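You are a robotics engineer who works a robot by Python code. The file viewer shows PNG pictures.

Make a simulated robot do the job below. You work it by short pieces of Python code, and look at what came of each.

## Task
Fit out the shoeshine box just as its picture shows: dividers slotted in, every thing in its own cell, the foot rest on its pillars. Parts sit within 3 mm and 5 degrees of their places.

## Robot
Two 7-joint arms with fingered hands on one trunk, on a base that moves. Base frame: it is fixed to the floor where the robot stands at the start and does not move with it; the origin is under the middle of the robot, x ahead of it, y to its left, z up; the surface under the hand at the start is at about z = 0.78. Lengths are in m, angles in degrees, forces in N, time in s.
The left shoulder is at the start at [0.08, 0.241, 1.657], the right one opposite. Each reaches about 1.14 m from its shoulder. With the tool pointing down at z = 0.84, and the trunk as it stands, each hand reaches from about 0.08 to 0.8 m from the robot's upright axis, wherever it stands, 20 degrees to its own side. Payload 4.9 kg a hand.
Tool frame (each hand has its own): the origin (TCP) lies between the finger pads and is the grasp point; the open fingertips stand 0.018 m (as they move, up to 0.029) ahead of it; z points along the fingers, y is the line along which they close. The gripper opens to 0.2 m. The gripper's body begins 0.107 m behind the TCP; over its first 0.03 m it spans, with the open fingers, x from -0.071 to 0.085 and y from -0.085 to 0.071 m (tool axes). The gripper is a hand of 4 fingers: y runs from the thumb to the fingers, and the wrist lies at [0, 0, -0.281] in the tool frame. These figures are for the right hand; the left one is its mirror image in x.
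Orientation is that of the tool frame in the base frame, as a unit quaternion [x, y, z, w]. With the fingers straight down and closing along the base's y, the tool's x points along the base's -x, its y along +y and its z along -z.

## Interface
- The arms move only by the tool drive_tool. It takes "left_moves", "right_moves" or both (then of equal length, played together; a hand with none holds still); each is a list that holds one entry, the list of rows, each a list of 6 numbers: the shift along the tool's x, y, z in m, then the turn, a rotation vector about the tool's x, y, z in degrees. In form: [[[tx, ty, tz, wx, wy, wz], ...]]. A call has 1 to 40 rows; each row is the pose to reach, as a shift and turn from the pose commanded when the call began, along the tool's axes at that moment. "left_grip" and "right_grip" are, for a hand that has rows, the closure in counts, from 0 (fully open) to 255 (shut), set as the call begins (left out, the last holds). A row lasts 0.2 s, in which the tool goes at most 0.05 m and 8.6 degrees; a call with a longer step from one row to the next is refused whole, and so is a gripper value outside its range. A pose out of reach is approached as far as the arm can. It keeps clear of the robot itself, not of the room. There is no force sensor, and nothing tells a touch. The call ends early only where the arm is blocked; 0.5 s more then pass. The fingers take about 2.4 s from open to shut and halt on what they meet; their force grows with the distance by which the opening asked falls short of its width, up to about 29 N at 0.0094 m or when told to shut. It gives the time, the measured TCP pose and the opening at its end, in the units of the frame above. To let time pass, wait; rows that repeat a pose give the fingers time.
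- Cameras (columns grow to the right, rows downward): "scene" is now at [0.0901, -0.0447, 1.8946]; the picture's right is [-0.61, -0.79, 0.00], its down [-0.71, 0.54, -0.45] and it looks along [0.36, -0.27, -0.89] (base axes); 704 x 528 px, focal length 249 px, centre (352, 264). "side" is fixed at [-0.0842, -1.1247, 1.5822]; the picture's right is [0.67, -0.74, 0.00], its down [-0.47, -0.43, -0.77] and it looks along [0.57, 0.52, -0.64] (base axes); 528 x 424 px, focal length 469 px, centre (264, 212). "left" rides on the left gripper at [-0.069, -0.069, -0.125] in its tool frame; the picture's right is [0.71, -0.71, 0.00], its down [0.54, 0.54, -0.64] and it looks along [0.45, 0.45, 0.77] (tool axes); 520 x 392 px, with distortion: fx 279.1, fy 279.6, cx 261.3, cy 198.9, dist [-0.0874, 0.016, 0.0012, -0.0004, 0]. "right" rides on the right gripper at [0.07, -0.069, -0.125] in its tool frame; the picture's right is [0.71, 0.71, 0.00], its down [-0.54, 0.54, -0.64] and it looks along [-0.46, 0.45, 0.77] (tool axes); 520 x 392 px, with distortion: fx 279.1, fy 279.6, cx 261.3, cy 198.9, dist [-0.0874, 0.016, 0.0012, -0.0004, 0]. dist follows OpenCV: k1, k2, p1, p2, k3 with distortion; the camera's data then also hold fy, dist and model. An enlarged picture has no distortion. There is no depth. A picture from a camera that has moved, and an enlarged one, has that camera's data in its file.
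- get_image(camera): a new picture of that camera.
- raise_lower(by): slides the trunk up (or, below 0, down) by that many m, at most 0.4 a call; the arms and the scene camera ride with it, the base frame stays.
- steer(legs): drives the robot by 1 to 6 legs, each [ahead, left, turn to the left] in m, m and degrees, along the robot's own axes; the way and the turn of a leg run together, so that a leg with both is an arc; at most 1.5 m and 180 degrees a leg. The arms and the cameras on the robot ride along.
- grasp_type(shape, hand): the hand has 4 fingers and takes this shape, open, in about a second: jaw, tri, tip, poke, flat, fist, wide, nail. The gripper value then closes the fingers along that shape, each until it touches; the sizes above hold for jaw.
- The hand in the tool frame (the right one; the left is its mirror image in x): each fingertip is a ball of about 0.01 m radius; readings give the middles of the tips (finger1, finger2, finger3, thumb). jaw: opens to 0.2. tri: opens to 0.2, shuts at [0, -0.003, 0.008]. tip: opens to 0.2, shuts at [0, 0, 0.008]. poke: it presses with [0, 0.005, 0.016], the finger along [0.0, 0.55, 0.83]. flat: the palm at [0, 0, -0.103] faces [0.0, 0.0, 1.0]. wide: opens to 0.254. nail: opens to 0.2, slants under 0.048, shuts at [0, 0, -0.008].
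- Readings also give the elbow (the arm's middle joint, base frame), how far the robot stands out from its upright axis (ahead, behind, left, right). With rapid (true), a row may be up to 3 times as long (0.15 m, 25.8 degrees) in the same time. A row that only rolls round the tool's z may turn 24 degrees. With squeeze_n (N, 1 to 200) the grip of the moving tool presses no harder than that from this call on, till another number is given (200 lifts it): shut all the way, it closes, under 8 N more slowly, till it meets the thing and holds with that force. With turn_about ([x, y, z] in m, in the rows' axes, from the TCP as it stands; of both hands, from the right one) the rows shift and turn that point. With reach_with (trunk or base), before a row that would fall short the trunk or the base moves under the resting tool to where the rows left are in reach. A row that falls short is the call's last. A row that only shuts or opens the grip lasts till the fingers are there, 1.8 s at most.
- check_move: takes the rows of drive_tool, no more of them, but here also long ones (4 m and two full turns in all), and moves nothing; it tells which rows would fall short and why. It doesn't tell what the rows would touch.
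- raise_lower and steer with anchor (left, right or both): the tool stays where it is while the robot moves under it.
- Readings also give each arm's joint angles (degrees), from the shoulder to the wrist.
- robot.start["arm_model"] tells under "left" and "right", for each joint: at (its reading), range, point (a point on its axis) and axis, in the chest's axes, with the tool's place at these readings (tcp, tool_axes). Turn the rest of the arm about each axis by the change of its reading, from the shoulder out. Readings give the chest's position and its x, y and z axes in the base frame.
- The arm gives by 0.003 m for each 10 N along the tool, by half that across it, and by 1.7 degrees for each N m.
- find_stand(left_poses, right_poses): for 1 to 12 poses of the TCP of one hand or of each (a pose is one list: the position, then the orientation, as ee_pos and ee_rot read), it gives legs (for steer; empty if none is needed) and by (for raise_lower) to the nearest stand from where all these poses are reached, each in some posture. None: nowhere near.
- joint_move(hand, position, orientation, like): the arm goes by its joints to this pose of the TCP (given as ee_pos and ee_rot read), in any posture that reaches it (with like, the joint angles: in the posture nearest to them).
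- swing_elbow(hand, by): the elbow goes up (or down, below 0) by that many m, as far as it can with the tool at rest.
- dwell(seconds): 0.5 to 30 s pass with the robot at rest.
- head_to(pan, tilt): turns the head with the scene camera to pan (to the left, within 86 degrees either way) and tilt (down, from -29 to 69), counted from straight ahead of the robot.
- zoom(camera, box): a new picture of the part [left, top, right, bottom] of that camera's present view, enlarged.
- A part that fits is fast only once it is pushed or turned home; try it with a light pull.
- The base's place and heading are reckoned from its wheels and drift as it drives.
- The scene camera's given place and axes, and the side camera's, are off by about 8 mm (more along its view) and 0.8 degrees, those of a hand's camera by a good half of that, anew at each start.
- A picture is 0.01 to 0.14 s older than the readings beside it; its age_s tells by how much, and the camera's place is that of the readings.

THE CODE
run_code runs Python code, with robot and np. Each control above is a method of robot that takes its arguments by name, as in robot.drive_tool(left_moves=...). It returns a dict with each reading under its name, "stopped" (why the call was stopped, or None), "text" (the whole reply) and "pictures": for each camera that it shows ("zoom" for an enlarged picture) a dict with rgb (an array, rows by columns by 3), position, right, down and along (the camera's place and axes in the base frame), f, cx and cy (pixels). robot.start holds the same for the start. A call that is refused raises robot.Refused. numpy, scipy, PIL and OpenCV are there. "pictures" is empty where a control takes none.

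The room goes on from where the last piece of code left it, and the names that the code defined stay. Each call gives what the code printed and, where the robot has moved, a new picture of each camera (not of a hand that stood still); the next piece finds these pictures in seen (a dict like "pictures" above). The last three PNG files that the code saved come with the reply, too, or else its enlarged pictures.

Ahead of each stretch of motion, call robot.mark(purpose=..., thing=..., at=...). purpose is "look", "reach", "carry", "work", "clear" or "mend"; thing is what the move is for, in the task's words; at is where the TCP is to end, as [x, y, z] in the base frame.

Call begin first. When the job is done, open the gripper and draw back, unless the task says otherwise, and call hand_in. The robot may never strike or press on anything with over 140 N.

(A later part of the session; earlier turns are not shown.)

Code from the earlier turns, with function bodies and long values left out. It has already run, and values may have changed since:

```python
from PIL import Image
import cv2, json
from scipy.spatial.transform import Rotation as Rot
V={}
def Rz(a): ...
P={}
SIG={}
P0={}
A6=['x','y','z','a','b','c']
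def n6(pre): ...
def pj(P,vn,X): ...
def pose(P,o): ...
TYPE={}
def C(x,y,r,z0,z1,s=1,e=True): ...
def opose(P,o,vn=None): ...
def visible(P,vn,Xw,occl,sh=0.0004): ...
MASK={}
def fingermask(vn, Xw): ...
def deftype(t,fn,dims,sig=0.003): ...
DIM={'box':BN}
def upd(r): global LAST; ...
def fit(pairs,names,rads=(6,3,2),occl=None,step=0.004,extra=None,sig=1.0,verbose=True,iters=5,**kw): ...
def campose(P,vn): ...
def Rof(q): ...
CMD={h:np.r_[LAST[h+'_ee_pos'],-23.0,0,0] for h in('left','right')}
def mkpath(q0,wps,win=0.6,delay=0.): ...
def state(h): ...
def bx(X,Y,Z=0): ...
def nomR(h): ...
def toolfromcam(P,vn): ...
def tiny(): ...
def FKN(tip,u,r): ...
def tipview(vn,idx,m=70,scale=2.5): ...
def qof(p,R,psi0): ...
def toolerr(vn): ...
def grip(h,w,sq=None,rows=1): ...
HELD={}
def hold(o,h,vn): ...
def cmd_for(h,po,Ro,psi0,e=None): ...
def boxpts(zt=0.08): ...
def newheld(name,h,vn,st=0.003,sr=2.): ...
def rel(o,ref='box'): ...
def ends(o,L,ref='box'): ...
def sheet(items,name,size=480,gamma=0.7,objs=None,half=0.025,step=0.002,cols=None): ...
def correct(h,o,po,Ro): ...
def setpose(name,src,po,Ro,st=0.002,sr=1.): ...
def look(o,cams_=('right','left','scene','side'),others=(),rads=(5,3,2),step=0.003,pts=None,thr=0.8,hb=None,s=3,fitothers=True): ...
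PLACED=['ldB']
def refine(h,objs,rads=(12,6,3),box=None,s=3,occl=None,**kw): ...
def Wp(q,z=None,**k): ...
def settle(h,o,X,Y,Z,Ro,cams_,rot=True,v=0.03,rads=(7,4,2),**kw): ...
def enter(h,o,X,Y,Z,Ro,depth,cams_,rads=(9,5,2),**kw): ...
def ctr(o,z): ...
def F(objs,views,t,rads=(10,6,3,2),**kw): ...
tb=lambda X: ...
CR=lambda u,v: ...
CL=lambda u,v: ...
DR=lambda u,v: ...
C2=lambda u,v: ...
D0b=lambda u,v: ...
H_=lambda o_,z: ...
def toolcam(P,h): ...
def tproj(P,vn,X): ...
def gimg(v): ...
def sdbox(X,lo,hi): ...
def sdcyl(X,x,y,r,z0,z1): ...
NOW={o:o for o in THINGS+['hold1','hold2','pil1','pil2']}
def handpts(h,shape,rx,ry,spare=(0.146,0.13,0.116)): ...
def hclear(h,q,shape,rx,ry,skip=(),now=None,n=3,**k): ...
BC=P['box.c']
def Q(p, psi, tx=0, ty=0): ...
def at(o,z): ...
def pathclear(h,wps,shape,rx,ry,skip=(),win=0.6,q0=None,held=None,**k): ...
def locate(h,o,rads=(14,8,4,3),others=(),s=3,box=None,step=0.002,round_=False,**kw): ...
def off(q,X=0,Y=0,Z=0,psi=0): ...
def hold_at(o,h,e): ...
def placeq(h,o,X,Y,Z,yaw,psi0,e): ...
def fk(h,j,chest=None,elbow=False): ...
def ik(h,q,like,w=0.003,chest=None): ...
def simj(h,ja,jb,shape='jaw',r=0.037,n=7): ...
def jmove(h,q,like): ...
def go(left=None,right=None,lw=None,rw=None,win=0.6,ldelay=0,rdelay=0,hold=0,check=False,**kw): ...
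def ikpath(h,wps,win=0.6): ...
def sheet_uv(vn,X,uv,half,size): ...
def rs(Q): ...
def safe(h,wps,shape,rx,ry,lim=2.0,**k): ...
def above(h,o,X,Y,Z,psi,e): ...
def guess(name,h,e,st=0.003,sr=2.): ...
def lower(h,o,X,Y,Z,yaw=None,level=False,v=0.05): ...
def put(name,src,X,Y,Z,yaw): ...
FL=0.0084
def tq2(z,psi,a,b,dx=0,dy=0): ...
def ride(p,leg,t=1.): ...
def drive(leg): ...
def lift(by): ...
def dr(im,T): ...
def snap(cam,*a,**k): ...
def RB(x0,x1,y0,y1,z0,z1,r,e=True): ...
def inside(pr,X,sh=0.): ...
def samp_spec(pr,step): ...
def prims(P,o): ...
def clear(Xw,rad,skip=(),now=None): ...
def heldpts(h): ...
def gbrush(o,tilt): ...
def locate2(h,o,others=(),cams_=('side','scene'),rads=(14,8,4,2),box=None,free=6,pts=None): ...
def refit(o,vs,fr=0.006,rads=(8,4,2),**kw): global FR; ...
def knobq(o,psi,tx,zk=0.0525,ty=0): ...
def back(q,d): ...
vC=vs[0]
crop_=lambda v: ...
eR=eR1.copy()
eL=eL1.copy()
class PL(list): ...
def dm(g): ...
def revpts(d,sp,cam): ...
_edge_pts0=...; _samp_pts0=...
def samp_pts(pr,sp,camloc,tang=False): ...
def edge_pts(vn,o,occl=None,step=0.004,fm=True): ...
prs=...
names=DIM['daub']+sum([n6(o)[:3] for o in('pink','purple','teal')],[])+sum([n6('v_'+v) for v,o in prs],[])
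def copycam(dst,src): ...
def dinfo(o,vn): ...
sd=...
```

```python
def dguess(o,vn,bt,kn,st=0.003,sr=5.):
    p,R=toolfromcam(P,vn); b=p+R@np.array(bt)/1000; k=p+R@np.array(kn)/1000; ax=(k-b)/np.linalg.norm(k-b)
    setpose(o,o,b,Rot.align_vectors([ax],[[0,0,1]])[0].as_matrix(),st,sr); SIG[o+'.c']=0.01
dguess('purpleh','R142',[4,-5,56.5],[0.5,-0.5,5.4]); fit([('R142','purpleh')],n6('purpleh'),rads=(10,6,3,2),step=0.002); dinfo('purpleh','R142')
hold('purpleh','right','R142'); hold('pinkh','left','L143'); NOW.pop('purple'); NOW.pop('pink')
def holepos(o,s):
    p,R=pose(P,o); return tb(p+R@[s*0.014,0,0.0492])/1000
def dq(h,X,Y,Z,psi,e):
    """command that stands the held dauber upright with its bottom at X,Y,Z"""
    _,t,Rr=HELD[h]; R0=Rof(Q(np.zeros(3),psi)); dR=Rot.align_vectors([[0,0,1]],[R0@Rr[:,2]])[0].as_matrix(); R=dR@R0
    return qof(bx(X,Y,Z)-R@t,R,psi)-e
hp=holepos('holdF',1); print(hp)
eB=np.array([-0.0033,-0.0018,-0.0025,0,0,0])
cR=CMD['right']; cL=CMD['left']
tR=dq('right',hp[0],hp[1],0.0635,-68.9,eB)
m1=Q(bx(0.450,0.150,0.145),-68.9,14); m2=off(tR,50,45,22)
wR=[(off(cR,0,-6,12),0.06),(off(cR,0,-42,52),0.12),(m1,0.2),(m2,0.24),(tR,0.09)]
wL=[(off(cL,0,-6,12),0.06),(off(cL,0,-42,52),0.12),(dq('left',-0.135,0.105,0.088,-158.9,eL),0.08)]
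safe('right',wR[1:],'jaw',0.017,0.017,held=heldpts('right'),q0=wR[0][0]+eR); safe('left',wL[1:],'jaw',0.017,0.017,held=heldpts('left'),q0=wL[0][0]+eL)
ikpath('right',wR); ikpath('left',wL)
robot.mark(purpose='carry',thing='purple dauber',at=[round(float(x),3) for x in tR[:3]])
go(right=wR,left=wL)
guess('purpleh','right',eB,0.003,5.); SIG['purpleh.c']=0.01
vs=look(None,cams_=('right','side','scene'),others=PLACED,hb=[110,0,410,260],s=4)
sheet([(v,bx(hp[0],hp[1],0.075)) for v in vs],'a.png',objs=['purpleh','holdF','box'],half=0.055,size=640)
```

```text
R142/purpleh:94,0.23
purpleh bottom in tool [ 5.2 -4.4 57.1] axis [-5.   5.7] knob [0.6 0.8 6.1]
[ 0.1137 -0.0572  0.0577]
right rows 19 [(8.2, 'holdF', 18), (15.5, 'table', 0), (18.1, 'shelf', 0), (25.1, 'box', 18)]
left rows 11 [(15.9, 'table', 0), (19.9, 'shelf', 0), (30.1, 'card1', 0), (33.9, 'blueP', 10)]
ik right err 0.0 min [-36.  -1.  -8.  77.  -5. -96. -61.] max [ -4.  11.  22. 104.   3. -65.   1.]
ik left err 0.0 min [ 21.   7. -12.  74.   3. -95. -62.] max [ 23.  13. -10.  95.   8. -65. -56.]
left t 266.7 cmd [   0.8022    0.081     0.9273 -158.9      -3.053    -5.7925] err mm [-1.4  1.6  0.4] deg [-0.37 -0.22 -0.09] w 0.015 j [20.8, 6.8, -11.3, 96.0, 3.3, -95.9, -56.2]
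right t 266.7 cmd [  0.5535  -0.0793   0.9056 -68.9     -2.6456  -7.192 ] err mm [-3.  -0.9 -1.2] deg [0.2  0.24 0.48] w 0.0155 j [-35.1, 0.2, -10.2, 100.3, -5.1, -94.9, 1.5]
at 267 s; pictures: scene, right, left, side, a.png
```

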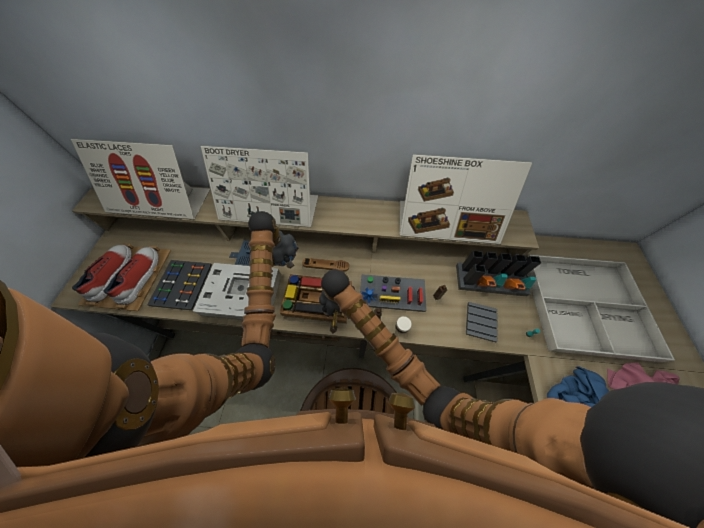

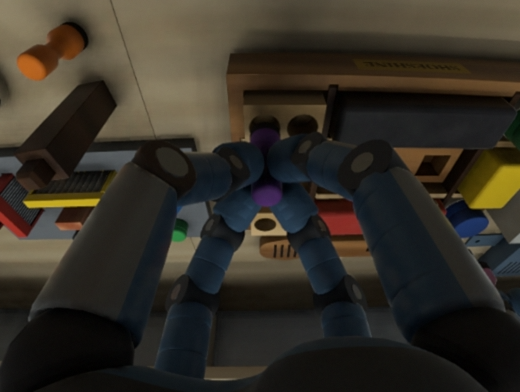

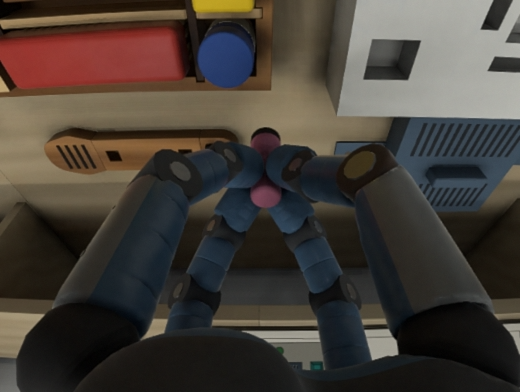

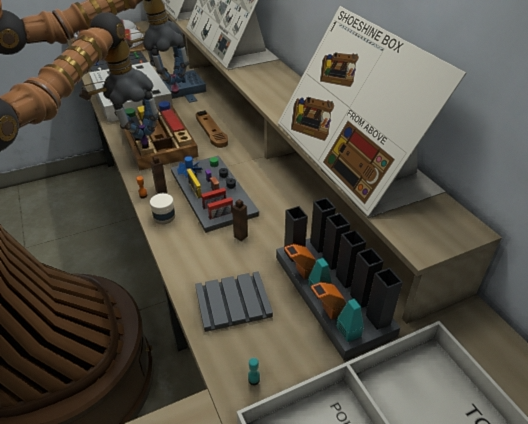

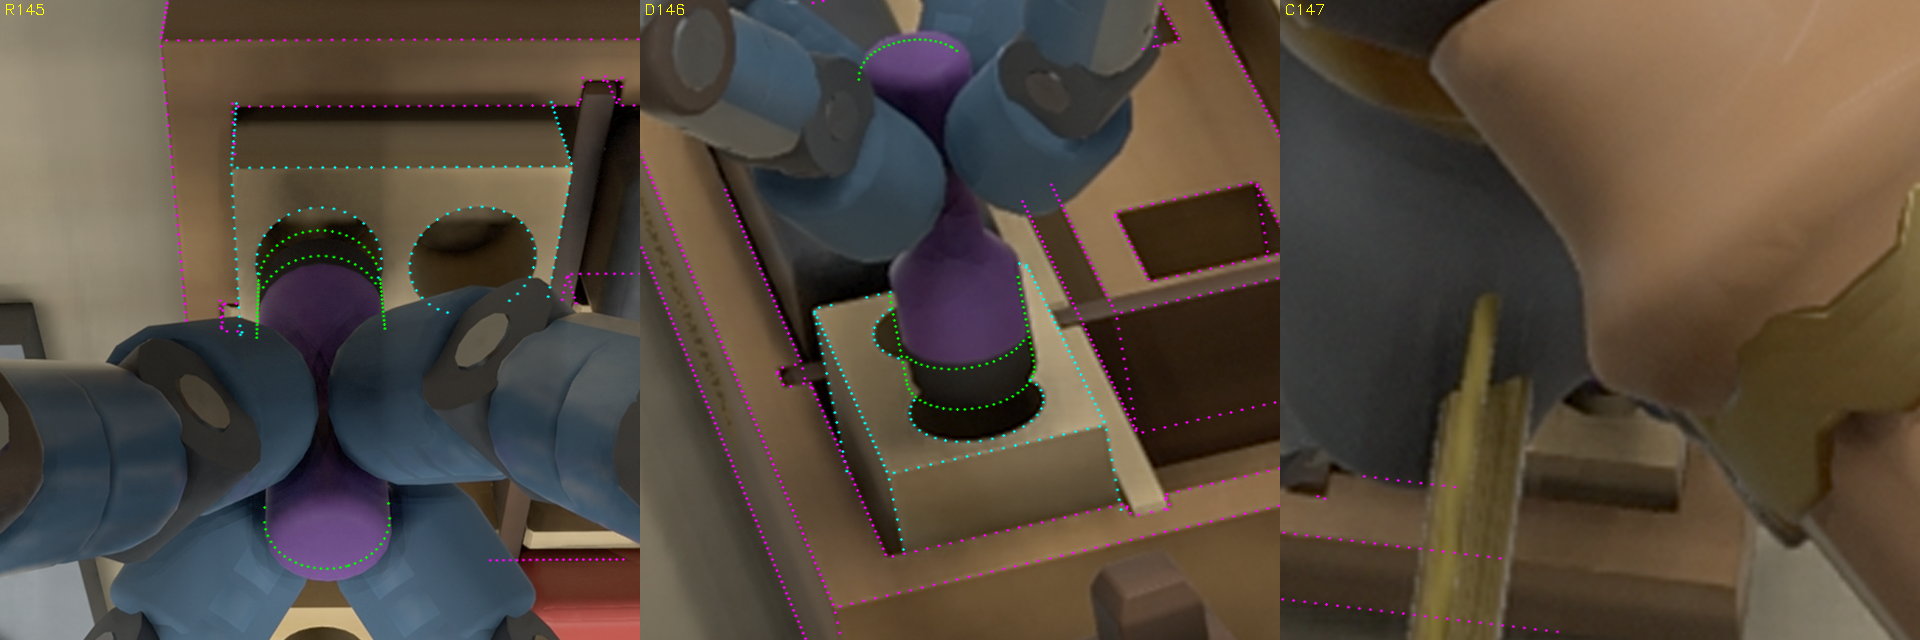

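```python
def dfit(o,hol,s,vs,rads=(14,8,4,2)):
    occ=look.occ+[o]; vn=sum([n6('v_'+v) for v in vs],[])
    for k,sg in zip(A6,(0.001,0.001,0.0002,0.1,0.1,1.)): P0[hol+'.'+k]=P[hol+'.'+k]; SIG[hol+'.'+k]=sg
    fit([(v,o) for v in vs],n6(o),rads=rads,occl=occ,step=0.002,verbose=False)
    sd=fit([(v,x) for v in vs for x in('box',hol,o)],vn+n6(o)+n6(hol),rads=(4,2),occl=occ,step=0.002)
    hp=holepos(hol,s); r_=rel(o); print(hol,rel(hol)); print(o,r_,'sd',[round(sd[n]*(1000 if i<3 else 1),2) for i,n in enumerate(n6(o))][:5]); print('bottom - hole mouth',(r_[0]-hp*1000).round(2))
    sheet([(v,(at(o,0.03)+bx(*hp))/2) for v in vs],'a.png',objs=[o,hol,'box'],half=0.05,size=700); return hp
hp=dfit('purpleh','holdF',1,vs[:2]); dinfo('purpleh',vs[0]); print(toolerr(vs[0]))
v3=snap('right',box=[300,40,520,200],s=4); copycam(v3,vs[0])
for k,sg in zip(A6,(0.003,0.003,0.002,2,2,2.)): P0['blackP.'+k]=P['blackP.'+k]; SIG['blackP.'+k]=sg
fit([(v,x) for v in(v3,vC) for x in('box','blackP')],n6('v_'+v3)+n6('blackP'),rads=(6,4,2),occl=look.occ,step=0.002); print(rel('blackP'))
sheet([(v3,at('blackP',0.04))],'b.png',objs=['blackP','box'],half=0.09,size=900,gamma=0.5)
```

```text
R145/box:289,0.29 R145/holdF:123,0.40 R145/purpleh:93,0.22 D146/box:943,0.24 D146/holdF:152,0.19 D146/purpleh:101,0.52
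holdF (array([ 99.3691, -57.1446,   8.5928]), array([0.1997, 0.0566, 0.3321]))
purpleh (array([113.4841, -56.6111,  64.7093]), array([113.996 ,  -0.6549,   0.1383])) sd [np.float64(0.07), np.float64(0.06), np.float64(0.11), np.float64(0.1), np.float64(0.16)]
bottom - hole mouth [-0.22  0.49  7.01]
purpleh bottom in tool [ 5.1 -4.  57.6] axis [-5.4  5.9] knob [0.3 1.3 6.6]
[-0.0028 -0.002  -0.0008  0.1767  0.1672  0.2914]
R148/box:417,0.22 R148/blackP:134,0.47 C137/box:1476,0.19 C137/blackP:170,0.37
(array([ -7.6948, -59.2628,  10.6967]), array([ 0.3365, -0.3255, -0.2837]))
at 267 s; pictures: a.png, b.png
```

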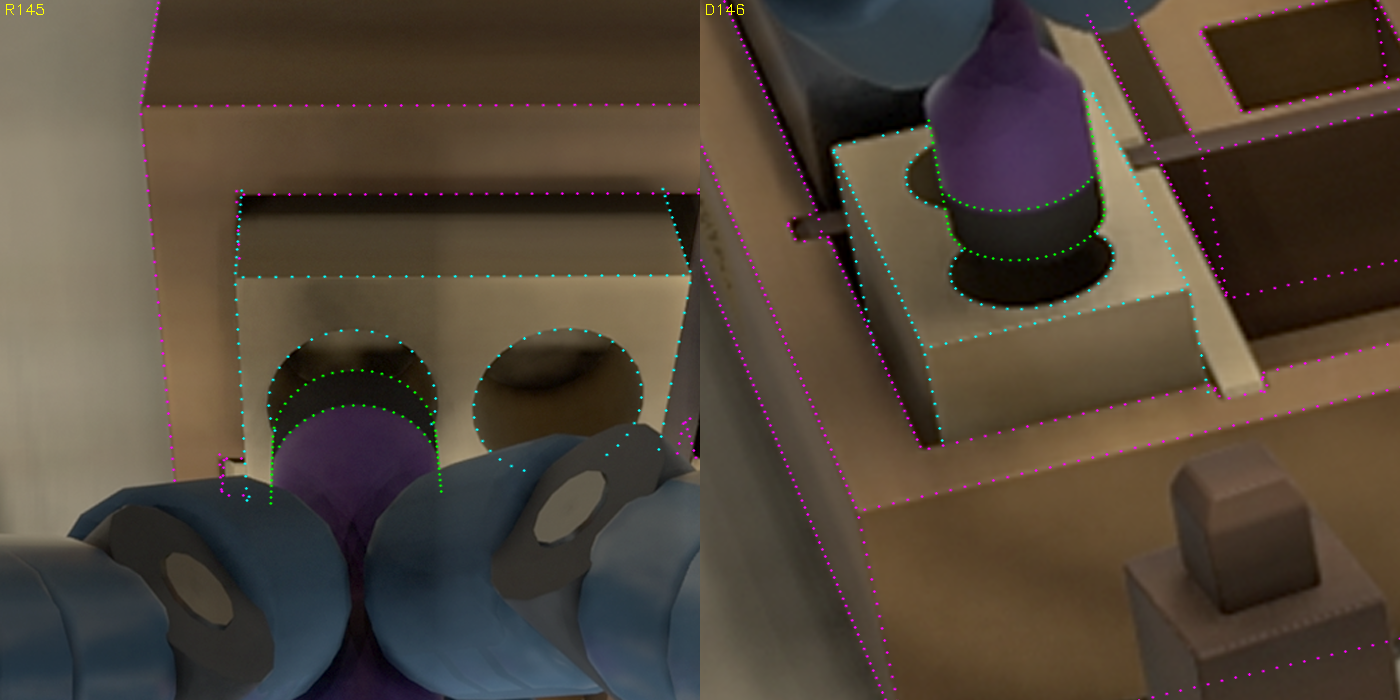

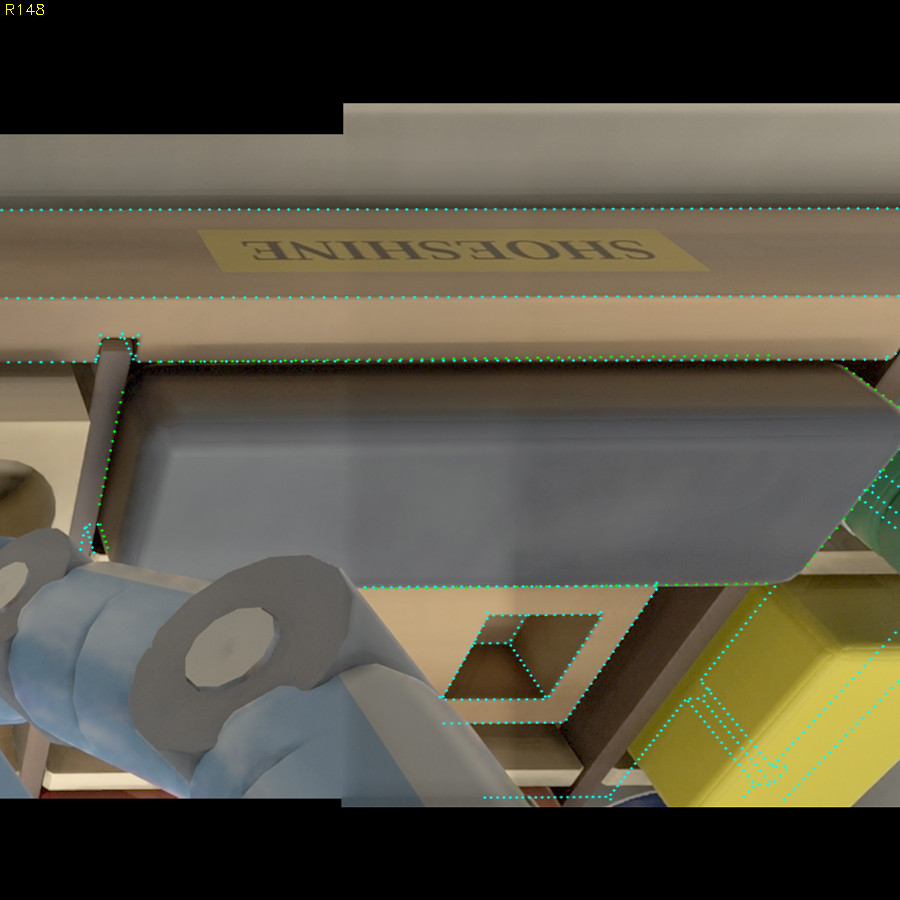

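```python
setpose('blackP','blackP',bx(-0.0092,-0.0589,FL),Rz(BC+0.5))
ims=[]
for hol in('holdB','holdF'):
    p,R=pose(P,hol); X=p+R@[0,0,0.045]; o,Rc=campose(P,vC); m=0.035*V[vC]['f']/((X-o)@Rc[:,2]); u=pj(P,vC,X)[0]; s=900/(2*m); M=np.array([[s,0,450-s*u[0]],[0,s,450-s*u[1]]])
    im=cv2.warpAffine(V[vC]['rgb'],M,(900,900),flags=cv2.INTER_CUBIC)
    for d,col in((0.020,(255,0,0)),(0.025,(0,255,0)),(0.030,(0,255,255))):
        for w in np.arange(0.6,2.6,0.15):
            q=M@np.r_[pj(P,vC,p+R@[0.014+0.0114*np.cos(w),0.0114*np.sin(w),0.0492-d])[0],1]; cv2.circle(im,(int(q[0]),int(q[1])),2,col,-1)
    ims.append(im)
Image.fromarray(np.hstack(ims)).save('a.png')
```

```text
at 267 s; pictures: a.png
```

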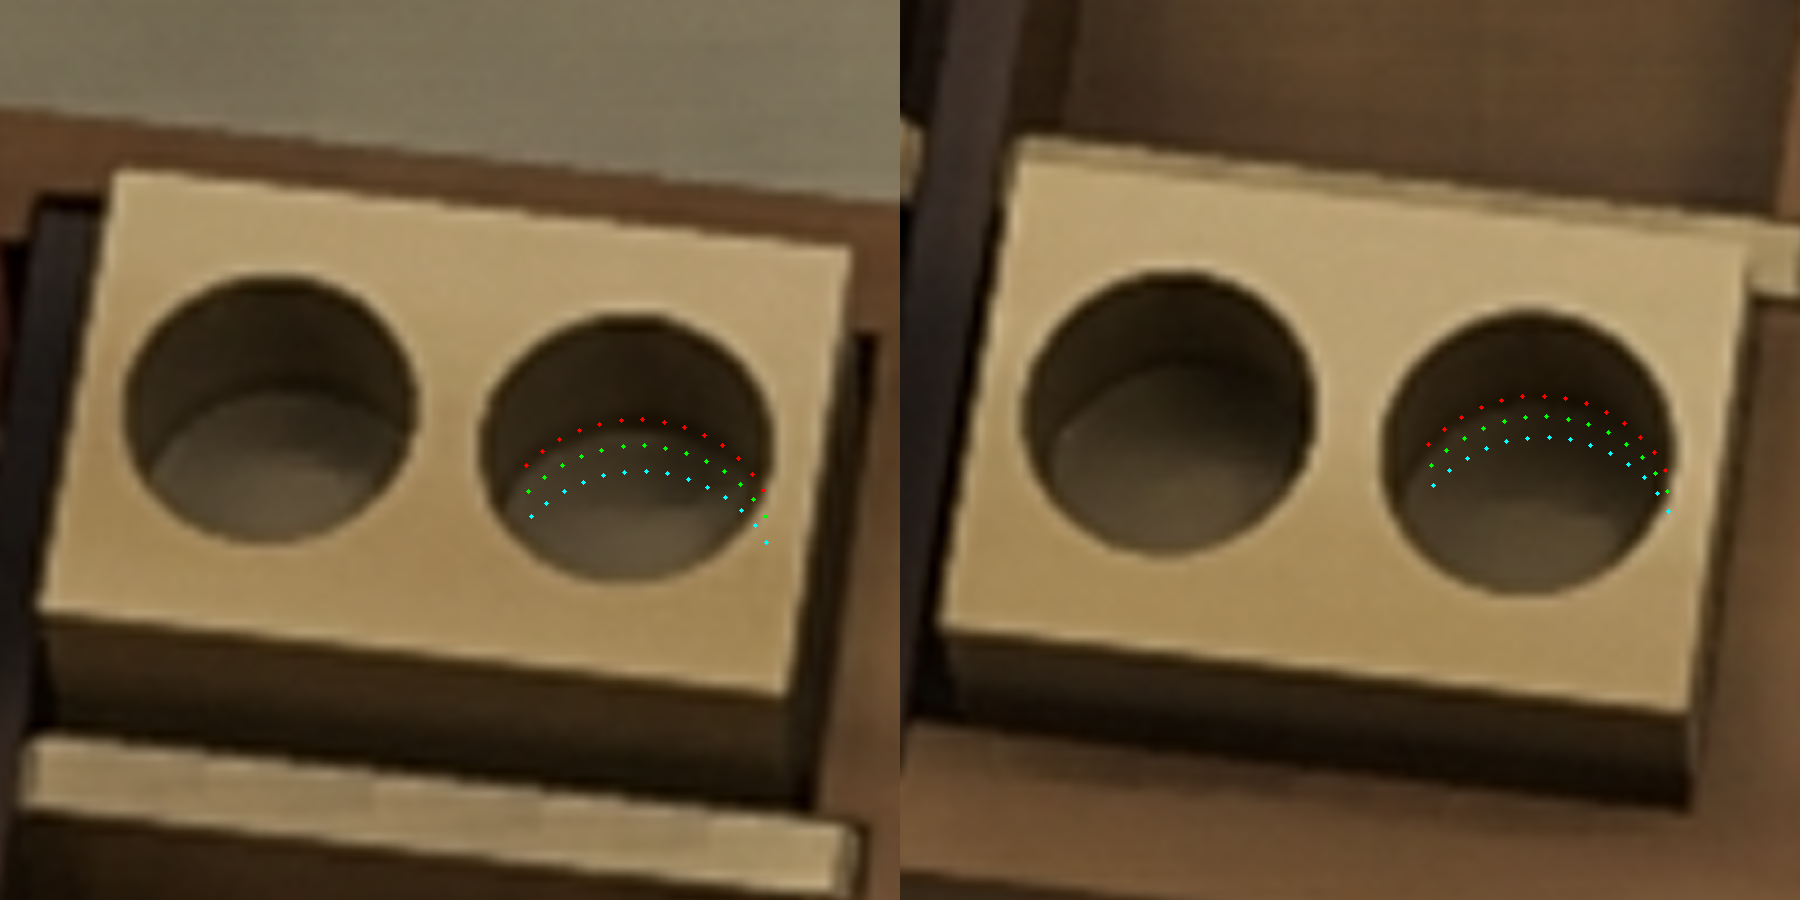

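```python
def dstep(h,o,hp,depth,dX=0,dY=0,v=0.016):
    p,R=pose(P,o); dR=Rot.align_vectors([[0,0,1]],[R[:,2]])[0].as_matrix(); z0=tb(p)[2]/1000
    p1=bx(hp[0]+dX/1000,hp[1]+dY/1000,z0-0.002); t1=correct(h,o,p1,dR@R); t2=t1.copy(); t2[2]-=z0-0.002-(hp[2]-depth)
    print('corr',((t1-CMD[h])*[1000,1000,1000,1,1,1]).round(2))
    go(**{h:[(t1,0.008,6),(t2,v)]},win=0.2); setpose(o,o,bx(hp[0],hp[1],hp[2]-depth),dR@R,0.002,3.); SIG[o+'.c']=0.01
robot.mark(purpose='carry',thing='purple dauber',at=[round(float(x),3) for x in CMD['right'][:3]-[0,0,0.028]])
dstep('right','purpleh',hp,0.005,dX=-0.2)
vs=look(None,cams_=('right','side'),others=PLACED,hb=[110,0,410,260],s=4)
hp=dfit('purpleh','holdF',1,vs); dinfo('purpleh',vs[0]); print(toolerr(vs[0]))
```

```text
corr [-1.02  0.58 -2.01  0.01 -0.38 -0.55]
right t 268.2 cmd [  0.5525  -0.0788   0.8936 -68.8886  -3.0274  -7.74  ] err mm [-3.  -2.4 -0.5] deg [-0.17  0.47  0.27] w 0.0155 j [-35.3, 0.0, -10.5, 98.7, -5.9, -93.1, 2.0]
R149/box:264,0.27 R149/holdF:104,0.31 R149/purpleh:74,0.24 D150/box:837,0.25 D150/holdF:133,0.22 D150/purpleh:71,0.51
holdF (array([ 99.4206, -57.1795,   8.6394]), array([0.1391, 0.0409, 0.2847]))
purpleh (array([114.2349, -56.9541,  51.9085]), array([113.996 ,  -0.0526,  -0.4564])) sd [np.float64(0.08), np.float64(0.06), np.float64(0.12), np.float64(0.1), np.float64(0.16)]
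bottom - hole mouth [ 0.53  0.25 -5.89]
purpleh bottom in tool [ 5.1 -4.  57.5] axis [-5.3  5.8] knob [0.4 1.2 6.5]
[-0.0026 -0.0024 -0.0017  0.203  -0.1793  0.6256]
at 268 s; pictures: scene, right, side, a.png
```

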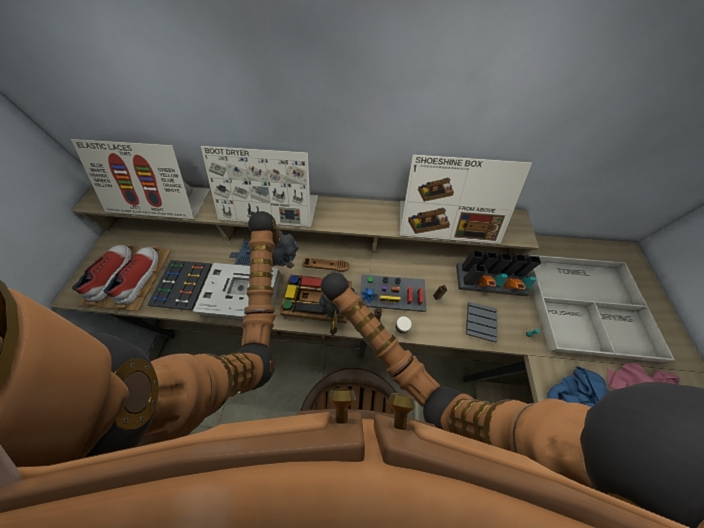

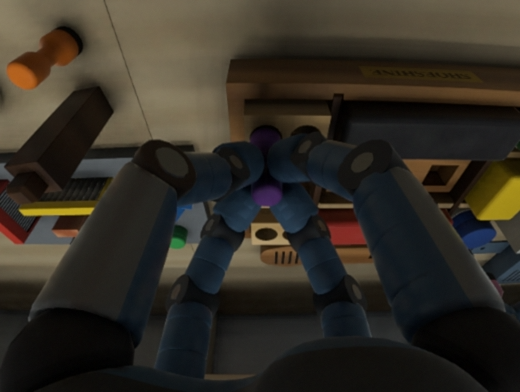

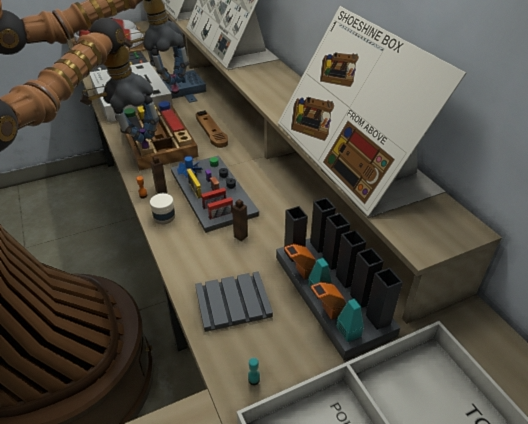

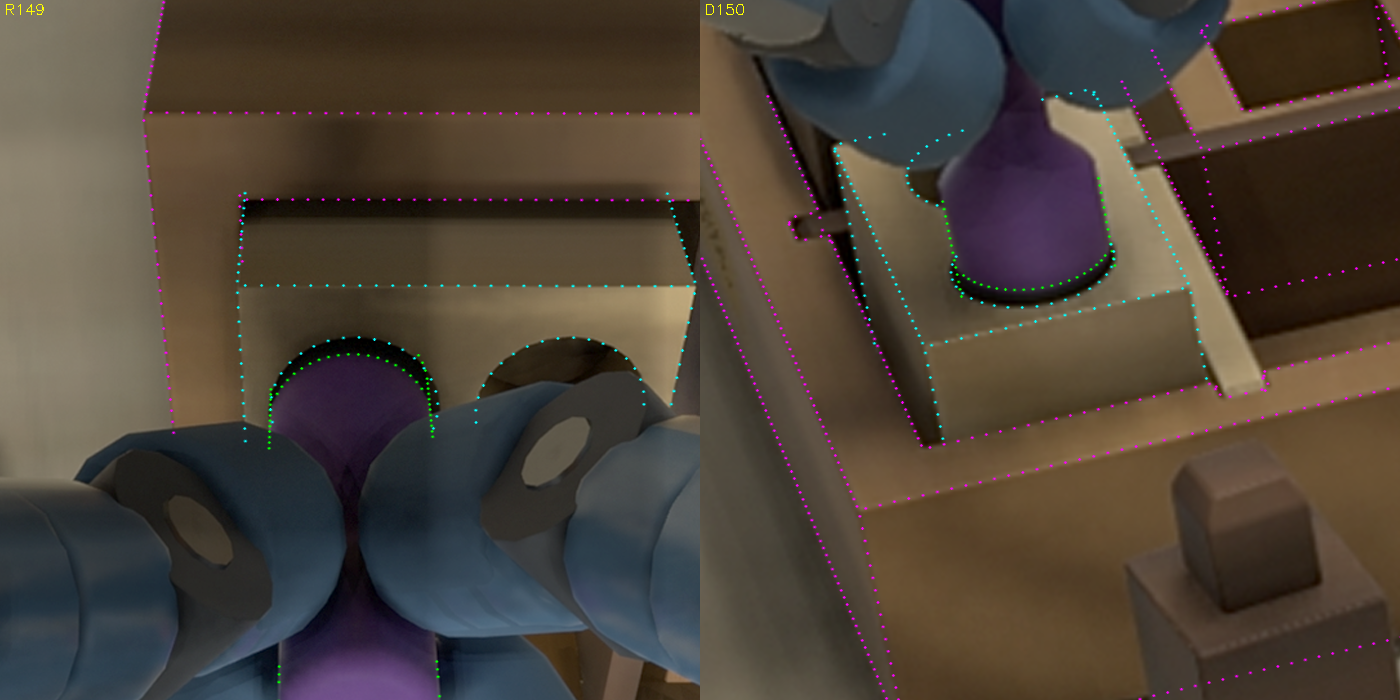

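```python
go(right=[(off(CMD['right'],-1.2,-0.6,-15.3),0.025)],win=0.3)
robot.mark(purpose='clear',thing='purple dauber',at=[round(float(x),3) for x in CMD['right'][:3]])
grip('right',0.040)
put('purpleP','purple',hp[0],hp[1],hp[2]-0.022,BC)
vs=look(None,cams_=('right','side'),others=PLACED[:-1],hb=[110,0,410,260],s=4)
hp=dfit('purpleP','holdF',1,vs)
print(prims(P,'white'),rel('white'),rel('pil1'),rel('orange'),rel('pil2'))
vL3=snap('left',box=[160,30,360,230],s=4); dguess('pinkh',vL3,[-3.7,-5.9,56.5],[0.1,-1.5,5.4]); fit([(vL3,'pinkh')],n6('pinkh'),rads=(10,6,3,2),step=0.002); dinfo('pinkh',vL3); hold('pinkh','left',vL3)
sheet([(vL3,at('pinkh',0.03))],'b.png',objs=['pinkh'],half=0.04,size=500)
```

```text
right t 269.6 cmd [  0.5524  -0.0774   0.8783 -68.8886  -3.0274  -7.74  ] err mm [-1.4 -0.9  0.5] deg [-0.15  0.32  0.44] w 0.0152 j [-35.3, 0.0, -10.6, 96.7, -5.9, -91.2, 2.4]
grip t 271.0 0.0405 [[0.0297, -0.0003, 0.0081], [-0.0006, 0.0291, 0.0077], [-0.029, -0.0005, 0.0084], [0.0001, -0.0291, 0.0081]]
R151/box:381,0.18 R151/holdF:71,0.47 R151/purpleP:53,0.20 D152/box:697,0.21 D152/holdF:90,0.17 D152/purpleP:53,0.17
holdF (array([ 99.367 , -57.0511,   8.607 ]), array([0.0207, 0.0405, 0.2629]))
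purpleP (array([113.3529, -57.6424,  37.7716]), array([-0.    ,  0.0234, -0.2863])) sd [np.float64(0.37), np.float64(0.22), np.float64(0.09), np.float64(0.24), np.float64(0.42)]
bottom - hole mouth [ -0.25  -0.54 -19.93]
[('c', array([0.    , 0.    , 0.0285]), array([0.    , 0.0534]), 1, 'stb')] (array([375.4737, -77.338 ,   0.656 ]), array([123.2253,   0.001 ,   0.0101])) (array([263.605 , -56.7706,  -0.9848]), array([ 7.3894, -0.0016,  0.011 ])) (array([ 263.1868, -107.5339,   -0.7226]), array([117.7346,   0.0005,   0.0101])) (array([524.2178,  76.0363,  -0.3663]), array([25.0199,  0.0015,  0.0085]))
L153/pinkh:88,0.15
pinkh bottom in tool [-3.  -4.5 56.3] axis [3.5 3.2] knob [ 0.2 -1.6  5. ]
at 271 s; pictures: scene, right, side, a.png, b.png
```

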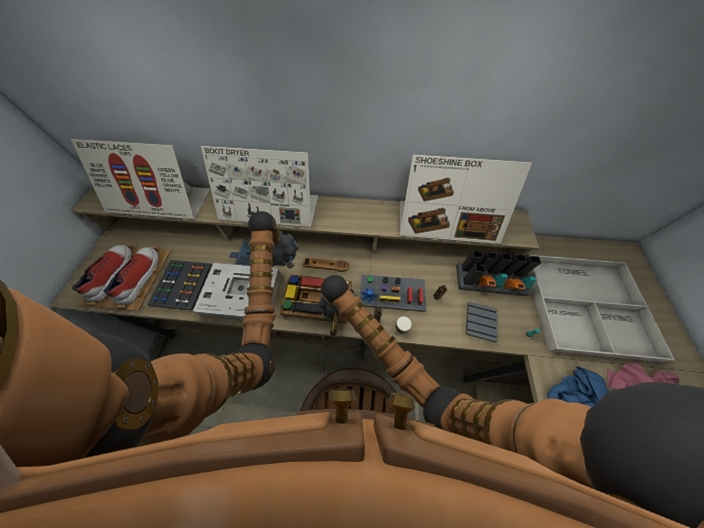

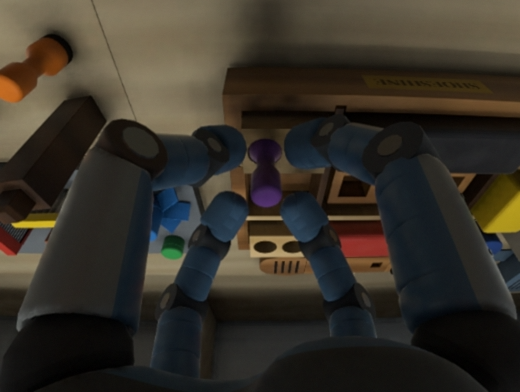

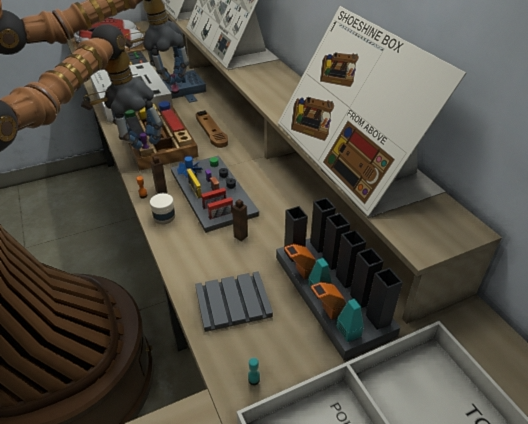

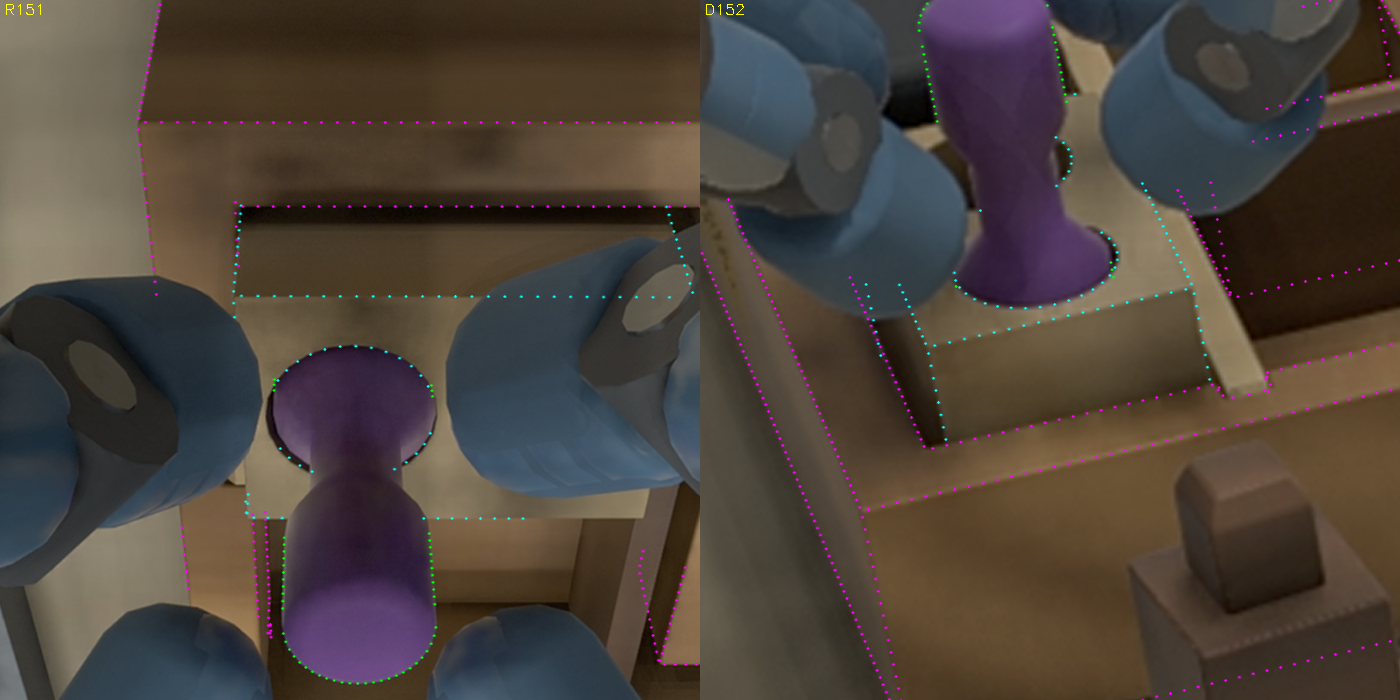

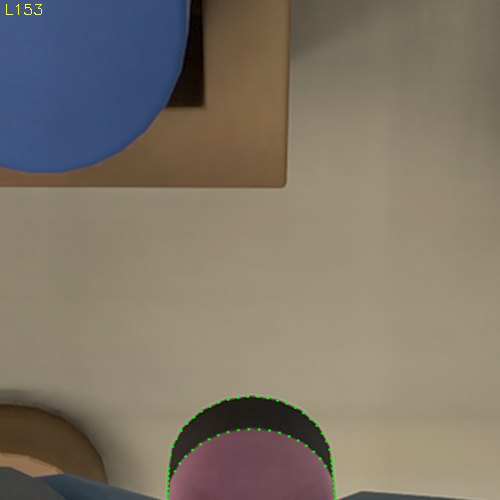

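```python
hpB=holepos('holdB',-1); print(hpB)
cR=CMD['right']; eL=np.array([-0.0015,-0.001,0,0,0,0])
hW=Q(at('white',0.150),-80)
wR=[(off(cR,0,-3,48),0.10),(hW-eB,0.22)]
tL=dq('left',hpB[0],hpB[1],0.0645,-158.9,eL)
wL=[(off(tL,-25,5,16),0.14),(tL,0.06)]
safe('right',wR,'jaw',0.03,0.03,q0=cR+eB); safe('left',wL,'jaw',0.017,0.017,held=heldpts('left'))
print(hclear('right',hW,'tip',0.11,0.11)); ikpath('right',wR); ikpath('left',wL)
pl=mkpath(CMD['left'],wL,0.6,0.7); pr_=mkpath(cR,wR,0.6); print(min(np.linalg.norm(pl[min(i,len(pl)-1),:2]-pr_[min(i,len(pr_)-1),:2]) for i in range(20)))
robot.mark(purpose='carry',thing='pink dauber',at=[round(float(x),3) for x in tL[:3]])
go(right=wR,left=wL,ldelay=0.7)
robot.mark(purpose='reach',thing='white jar',at=[round(float(x),3) for x in at('white',0.055)])
r=upd(robot.grasp_type(shape='tip',hand='right')); print(r['right_fingertips']); state('right'); state('left')
vW,eW=locate2('right','white',others=['pil1','orange'],cams_=('side',),free=3)
sheet([(v,at('white',0.03)) for v in locate2.vs],'a.png',objs=['white','pil1','orange'],half=0.06,size=600)
```

```text
[0.0838 0.0597 0.0578]
right rows 12 [(9.9, 'purpleP', 1), (18.5, 'holdF', 0), (21.6, 'pil1', 6), (32.0, 'blackP', 0)]
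left rows 13 [(6.6, 'holdB', 12), (10.5, 'redP', 10), (23.4, 'sdR', 12), (23.7, 'box', 12)]
[(np.float64(72.0), 'pil1'), (np.float64(74.6), 'pil2'), (np.float64(75.9), 'orange')]
ik right err 0.0 min [ -35.  -14.  -10.   98.   -6. -104.  -18.] max [-22.   0.   8. 118.   2. -92.   2.]
ik left err 0.0 min [  6.   3. -23.  96.  -0. -97. -54.] max [ 19.   7. -12.  99.   3. -96. -30.]
0.2958981312990906
left t 275.5 cmd [   0.672    -0.101     0.9032 -158.9      -1.7239   -4.4335] err mm [-1.3  2.4  0.1] deg [-0.27  0.1   0.  ] w 0.0159 j [6.0, 2.2, -22.3, 98.1, -0.3, -95.5, -31.0]
right t 275.5 cmd [  0.4303  -0.3099   0.9336 -80.       0.       0.    ] err mm [-1.2 -1.   0.6] deg [-0.1   0.24  0.14] w 0.0405 j [-23.8, -14.9, 9.5, 118.8, 2.4, -104.1, -16.6]
[[0.1424, -0.0004, -0.0096], [0.0001, 0.1075, 0.0089], [-0.1424, 0.0, -0.0109], [-0.0004, -0.1086, 0.0074]]
right t 276.4 cmd [  0.4303  -0.3099   0.9336 -80.       0.       0.    ] err mm [-1.4 -1.   0.6] deg [-0.09  0.07  0.14] w 0.1905 j [-23.8, -14.9, 9.5, 118.8, 2.4, -104.1, -16.6]
left t 276.4 cmd [   0.672    -0.101     0.9032 -158.9      -1.7239   -4.4335] err mm [-1.5  2.4  0.1] deg [-0.27  0.1   0.  ] w 0.0155 j [6.0, 2.2, -22.3, 98.1, -0.3, -95.5, -31.0]
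R154/white:180,0.35 R154/pil1:255,0.77 R154/orange:120,0.55 D155/white:187,0.49 D155/pil1:39,0.20 D155/orange:76,0.37
R154 moved [ 0.8  2.7 -0.2  0.   0.   0. ] tool err [-1.25 -0.53 -0.7  -0.02 -0.01  0.19]
at 276 s; pictures: scene, right, left, side, a.png
```

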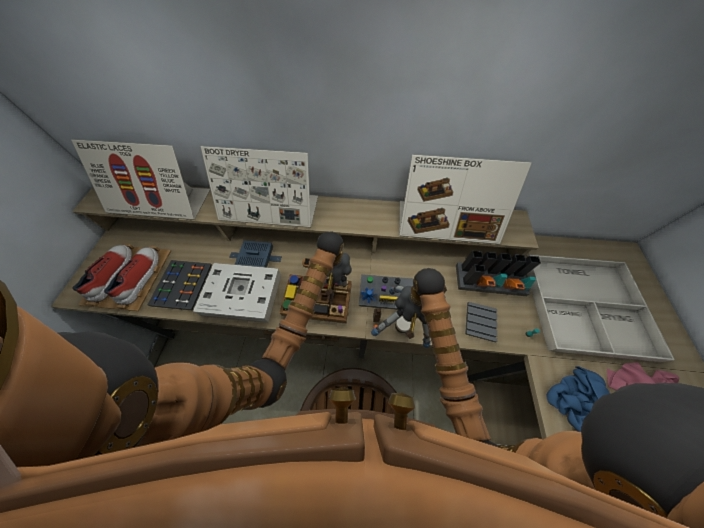

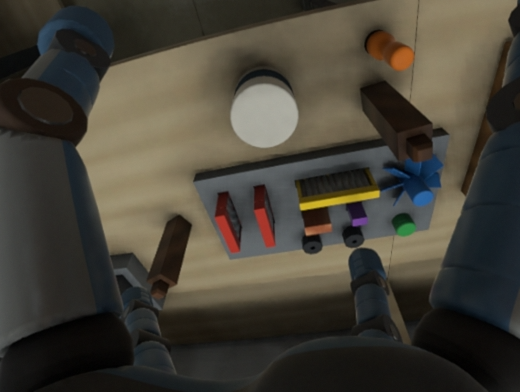

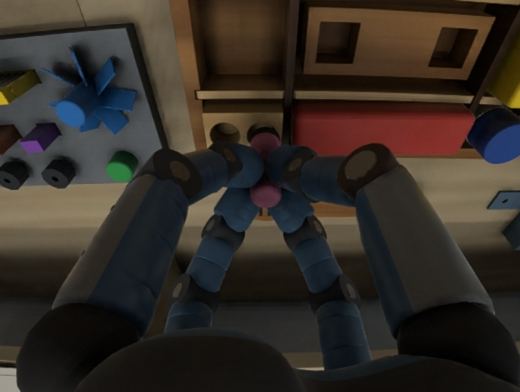

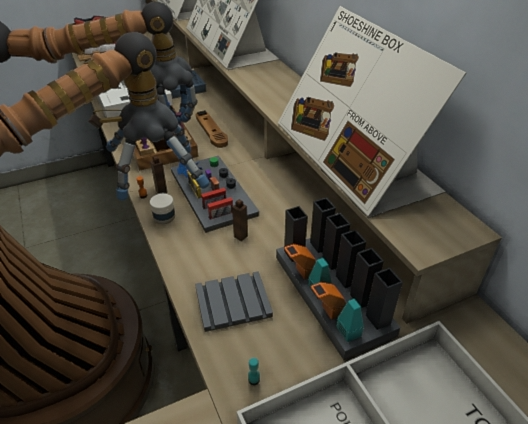

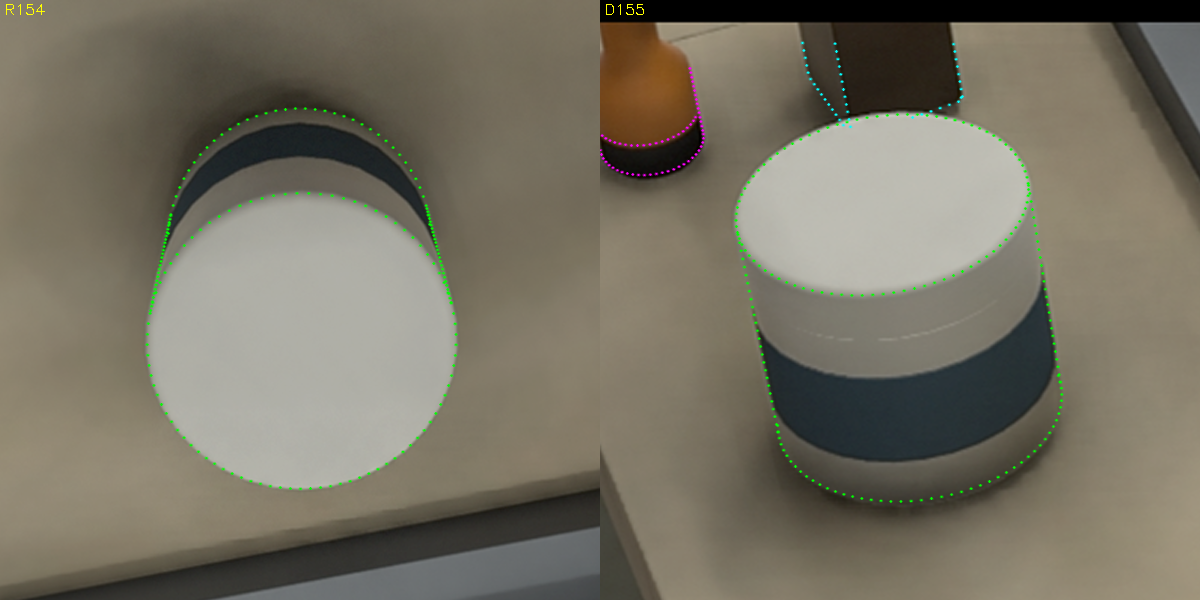

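```python
eR=eW.copy(); eR[3:]=0; eR[2]-=0.001
pW=at('white',0); gW=Q(bx(*(tb(pW)[:2]/1000),0.0535),-80)
safe('right',[(gW,0.07)],'tip',0.146,0.05,q0=CMD['right']+eR); print(hclear('right',off(gW,0,0,55),'tip',0.146,0.11))
go(right=[(off(gW-eR,0,0,20),0.08),(gW-eR,0.05)],rw=0.078)
vW,eW=locate2('right','white',others=[],cams_=('side',),free=3); p,R=toolfromcam(P,vW); print('jar in tool',((at('white',0.045)-p)@R*1000).round(1))
guess('pinkh','left',eL,0.003,5.); SIG['pinkh.c']=0.01
vs=look(None,cams_=('left','side'),others=PLACED,hb=[110,0,410,260],s=4)
hp=dfit('pinkh','holdB',-1,vs); dinfo('pinkh',vs[0]); print(toolerr(vs[0]))
```

```text
right rows 10 [(11.5, 'white', 7), (16.7, 'orange', 9), (22.2, 'gtray', 9), (32.1, 'redf', 7)]
[(np.float64(35.6), 'yfin'), (np.float64(39.2), 'orange'), (np.float64(52.3), 'redf')]
right t 279.0 cmd [  0.4291  -0.3084   0.8374 -80.       0.       0.    ] err mm [-2.1 -1.5 -3. ] deg [-0.1   0.24  0.14] w 0.0802 j [-23.5, -15.5, 8.6, 105.7, 2.2, -90.3, -16.6]
R156/white:178,0.46 D157/white:175,0.59
R156 moved [-0.3 -0.7  0.2  0.   0.   0. ] tool err [-2.86 -2.32 -2.64  0.03  0.03  0.2 ]
jar in tool [0.8 1.5 8.6]
L158/box:409,0.32 L158/holdB:124,0.27 L158/pinkh:89,0.22 D159/box:195,0.11 D159/holdB:111,0.17 D159/pinkh:74,0.38
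holdB (array([97.606 , 60.0824,  8.4933]), array([0.0261, 0.3731, 0.0977]))
pinkh (array([81.9576, 59.3022, 63.4213]), array([114.2764,  -0.5061,  -0.495 ])) sd [np.float64(0.08), np.float64(0.05), np.float64(0.12), np.float64(0.09), np.float64(0.13)]
bottom - hole mouth [-1.74 -0.5   5.72]
pinkh bottom in tool [-2.8 -4.1 57.8] axis [4.  3.3] knob [ 0.7 -1.1  6.5]
[-0.0013  0.0014  0.0003 -0.1481 -0.1874  0.2036]
at 279 s; pictures: scene, right, side, a.png
```

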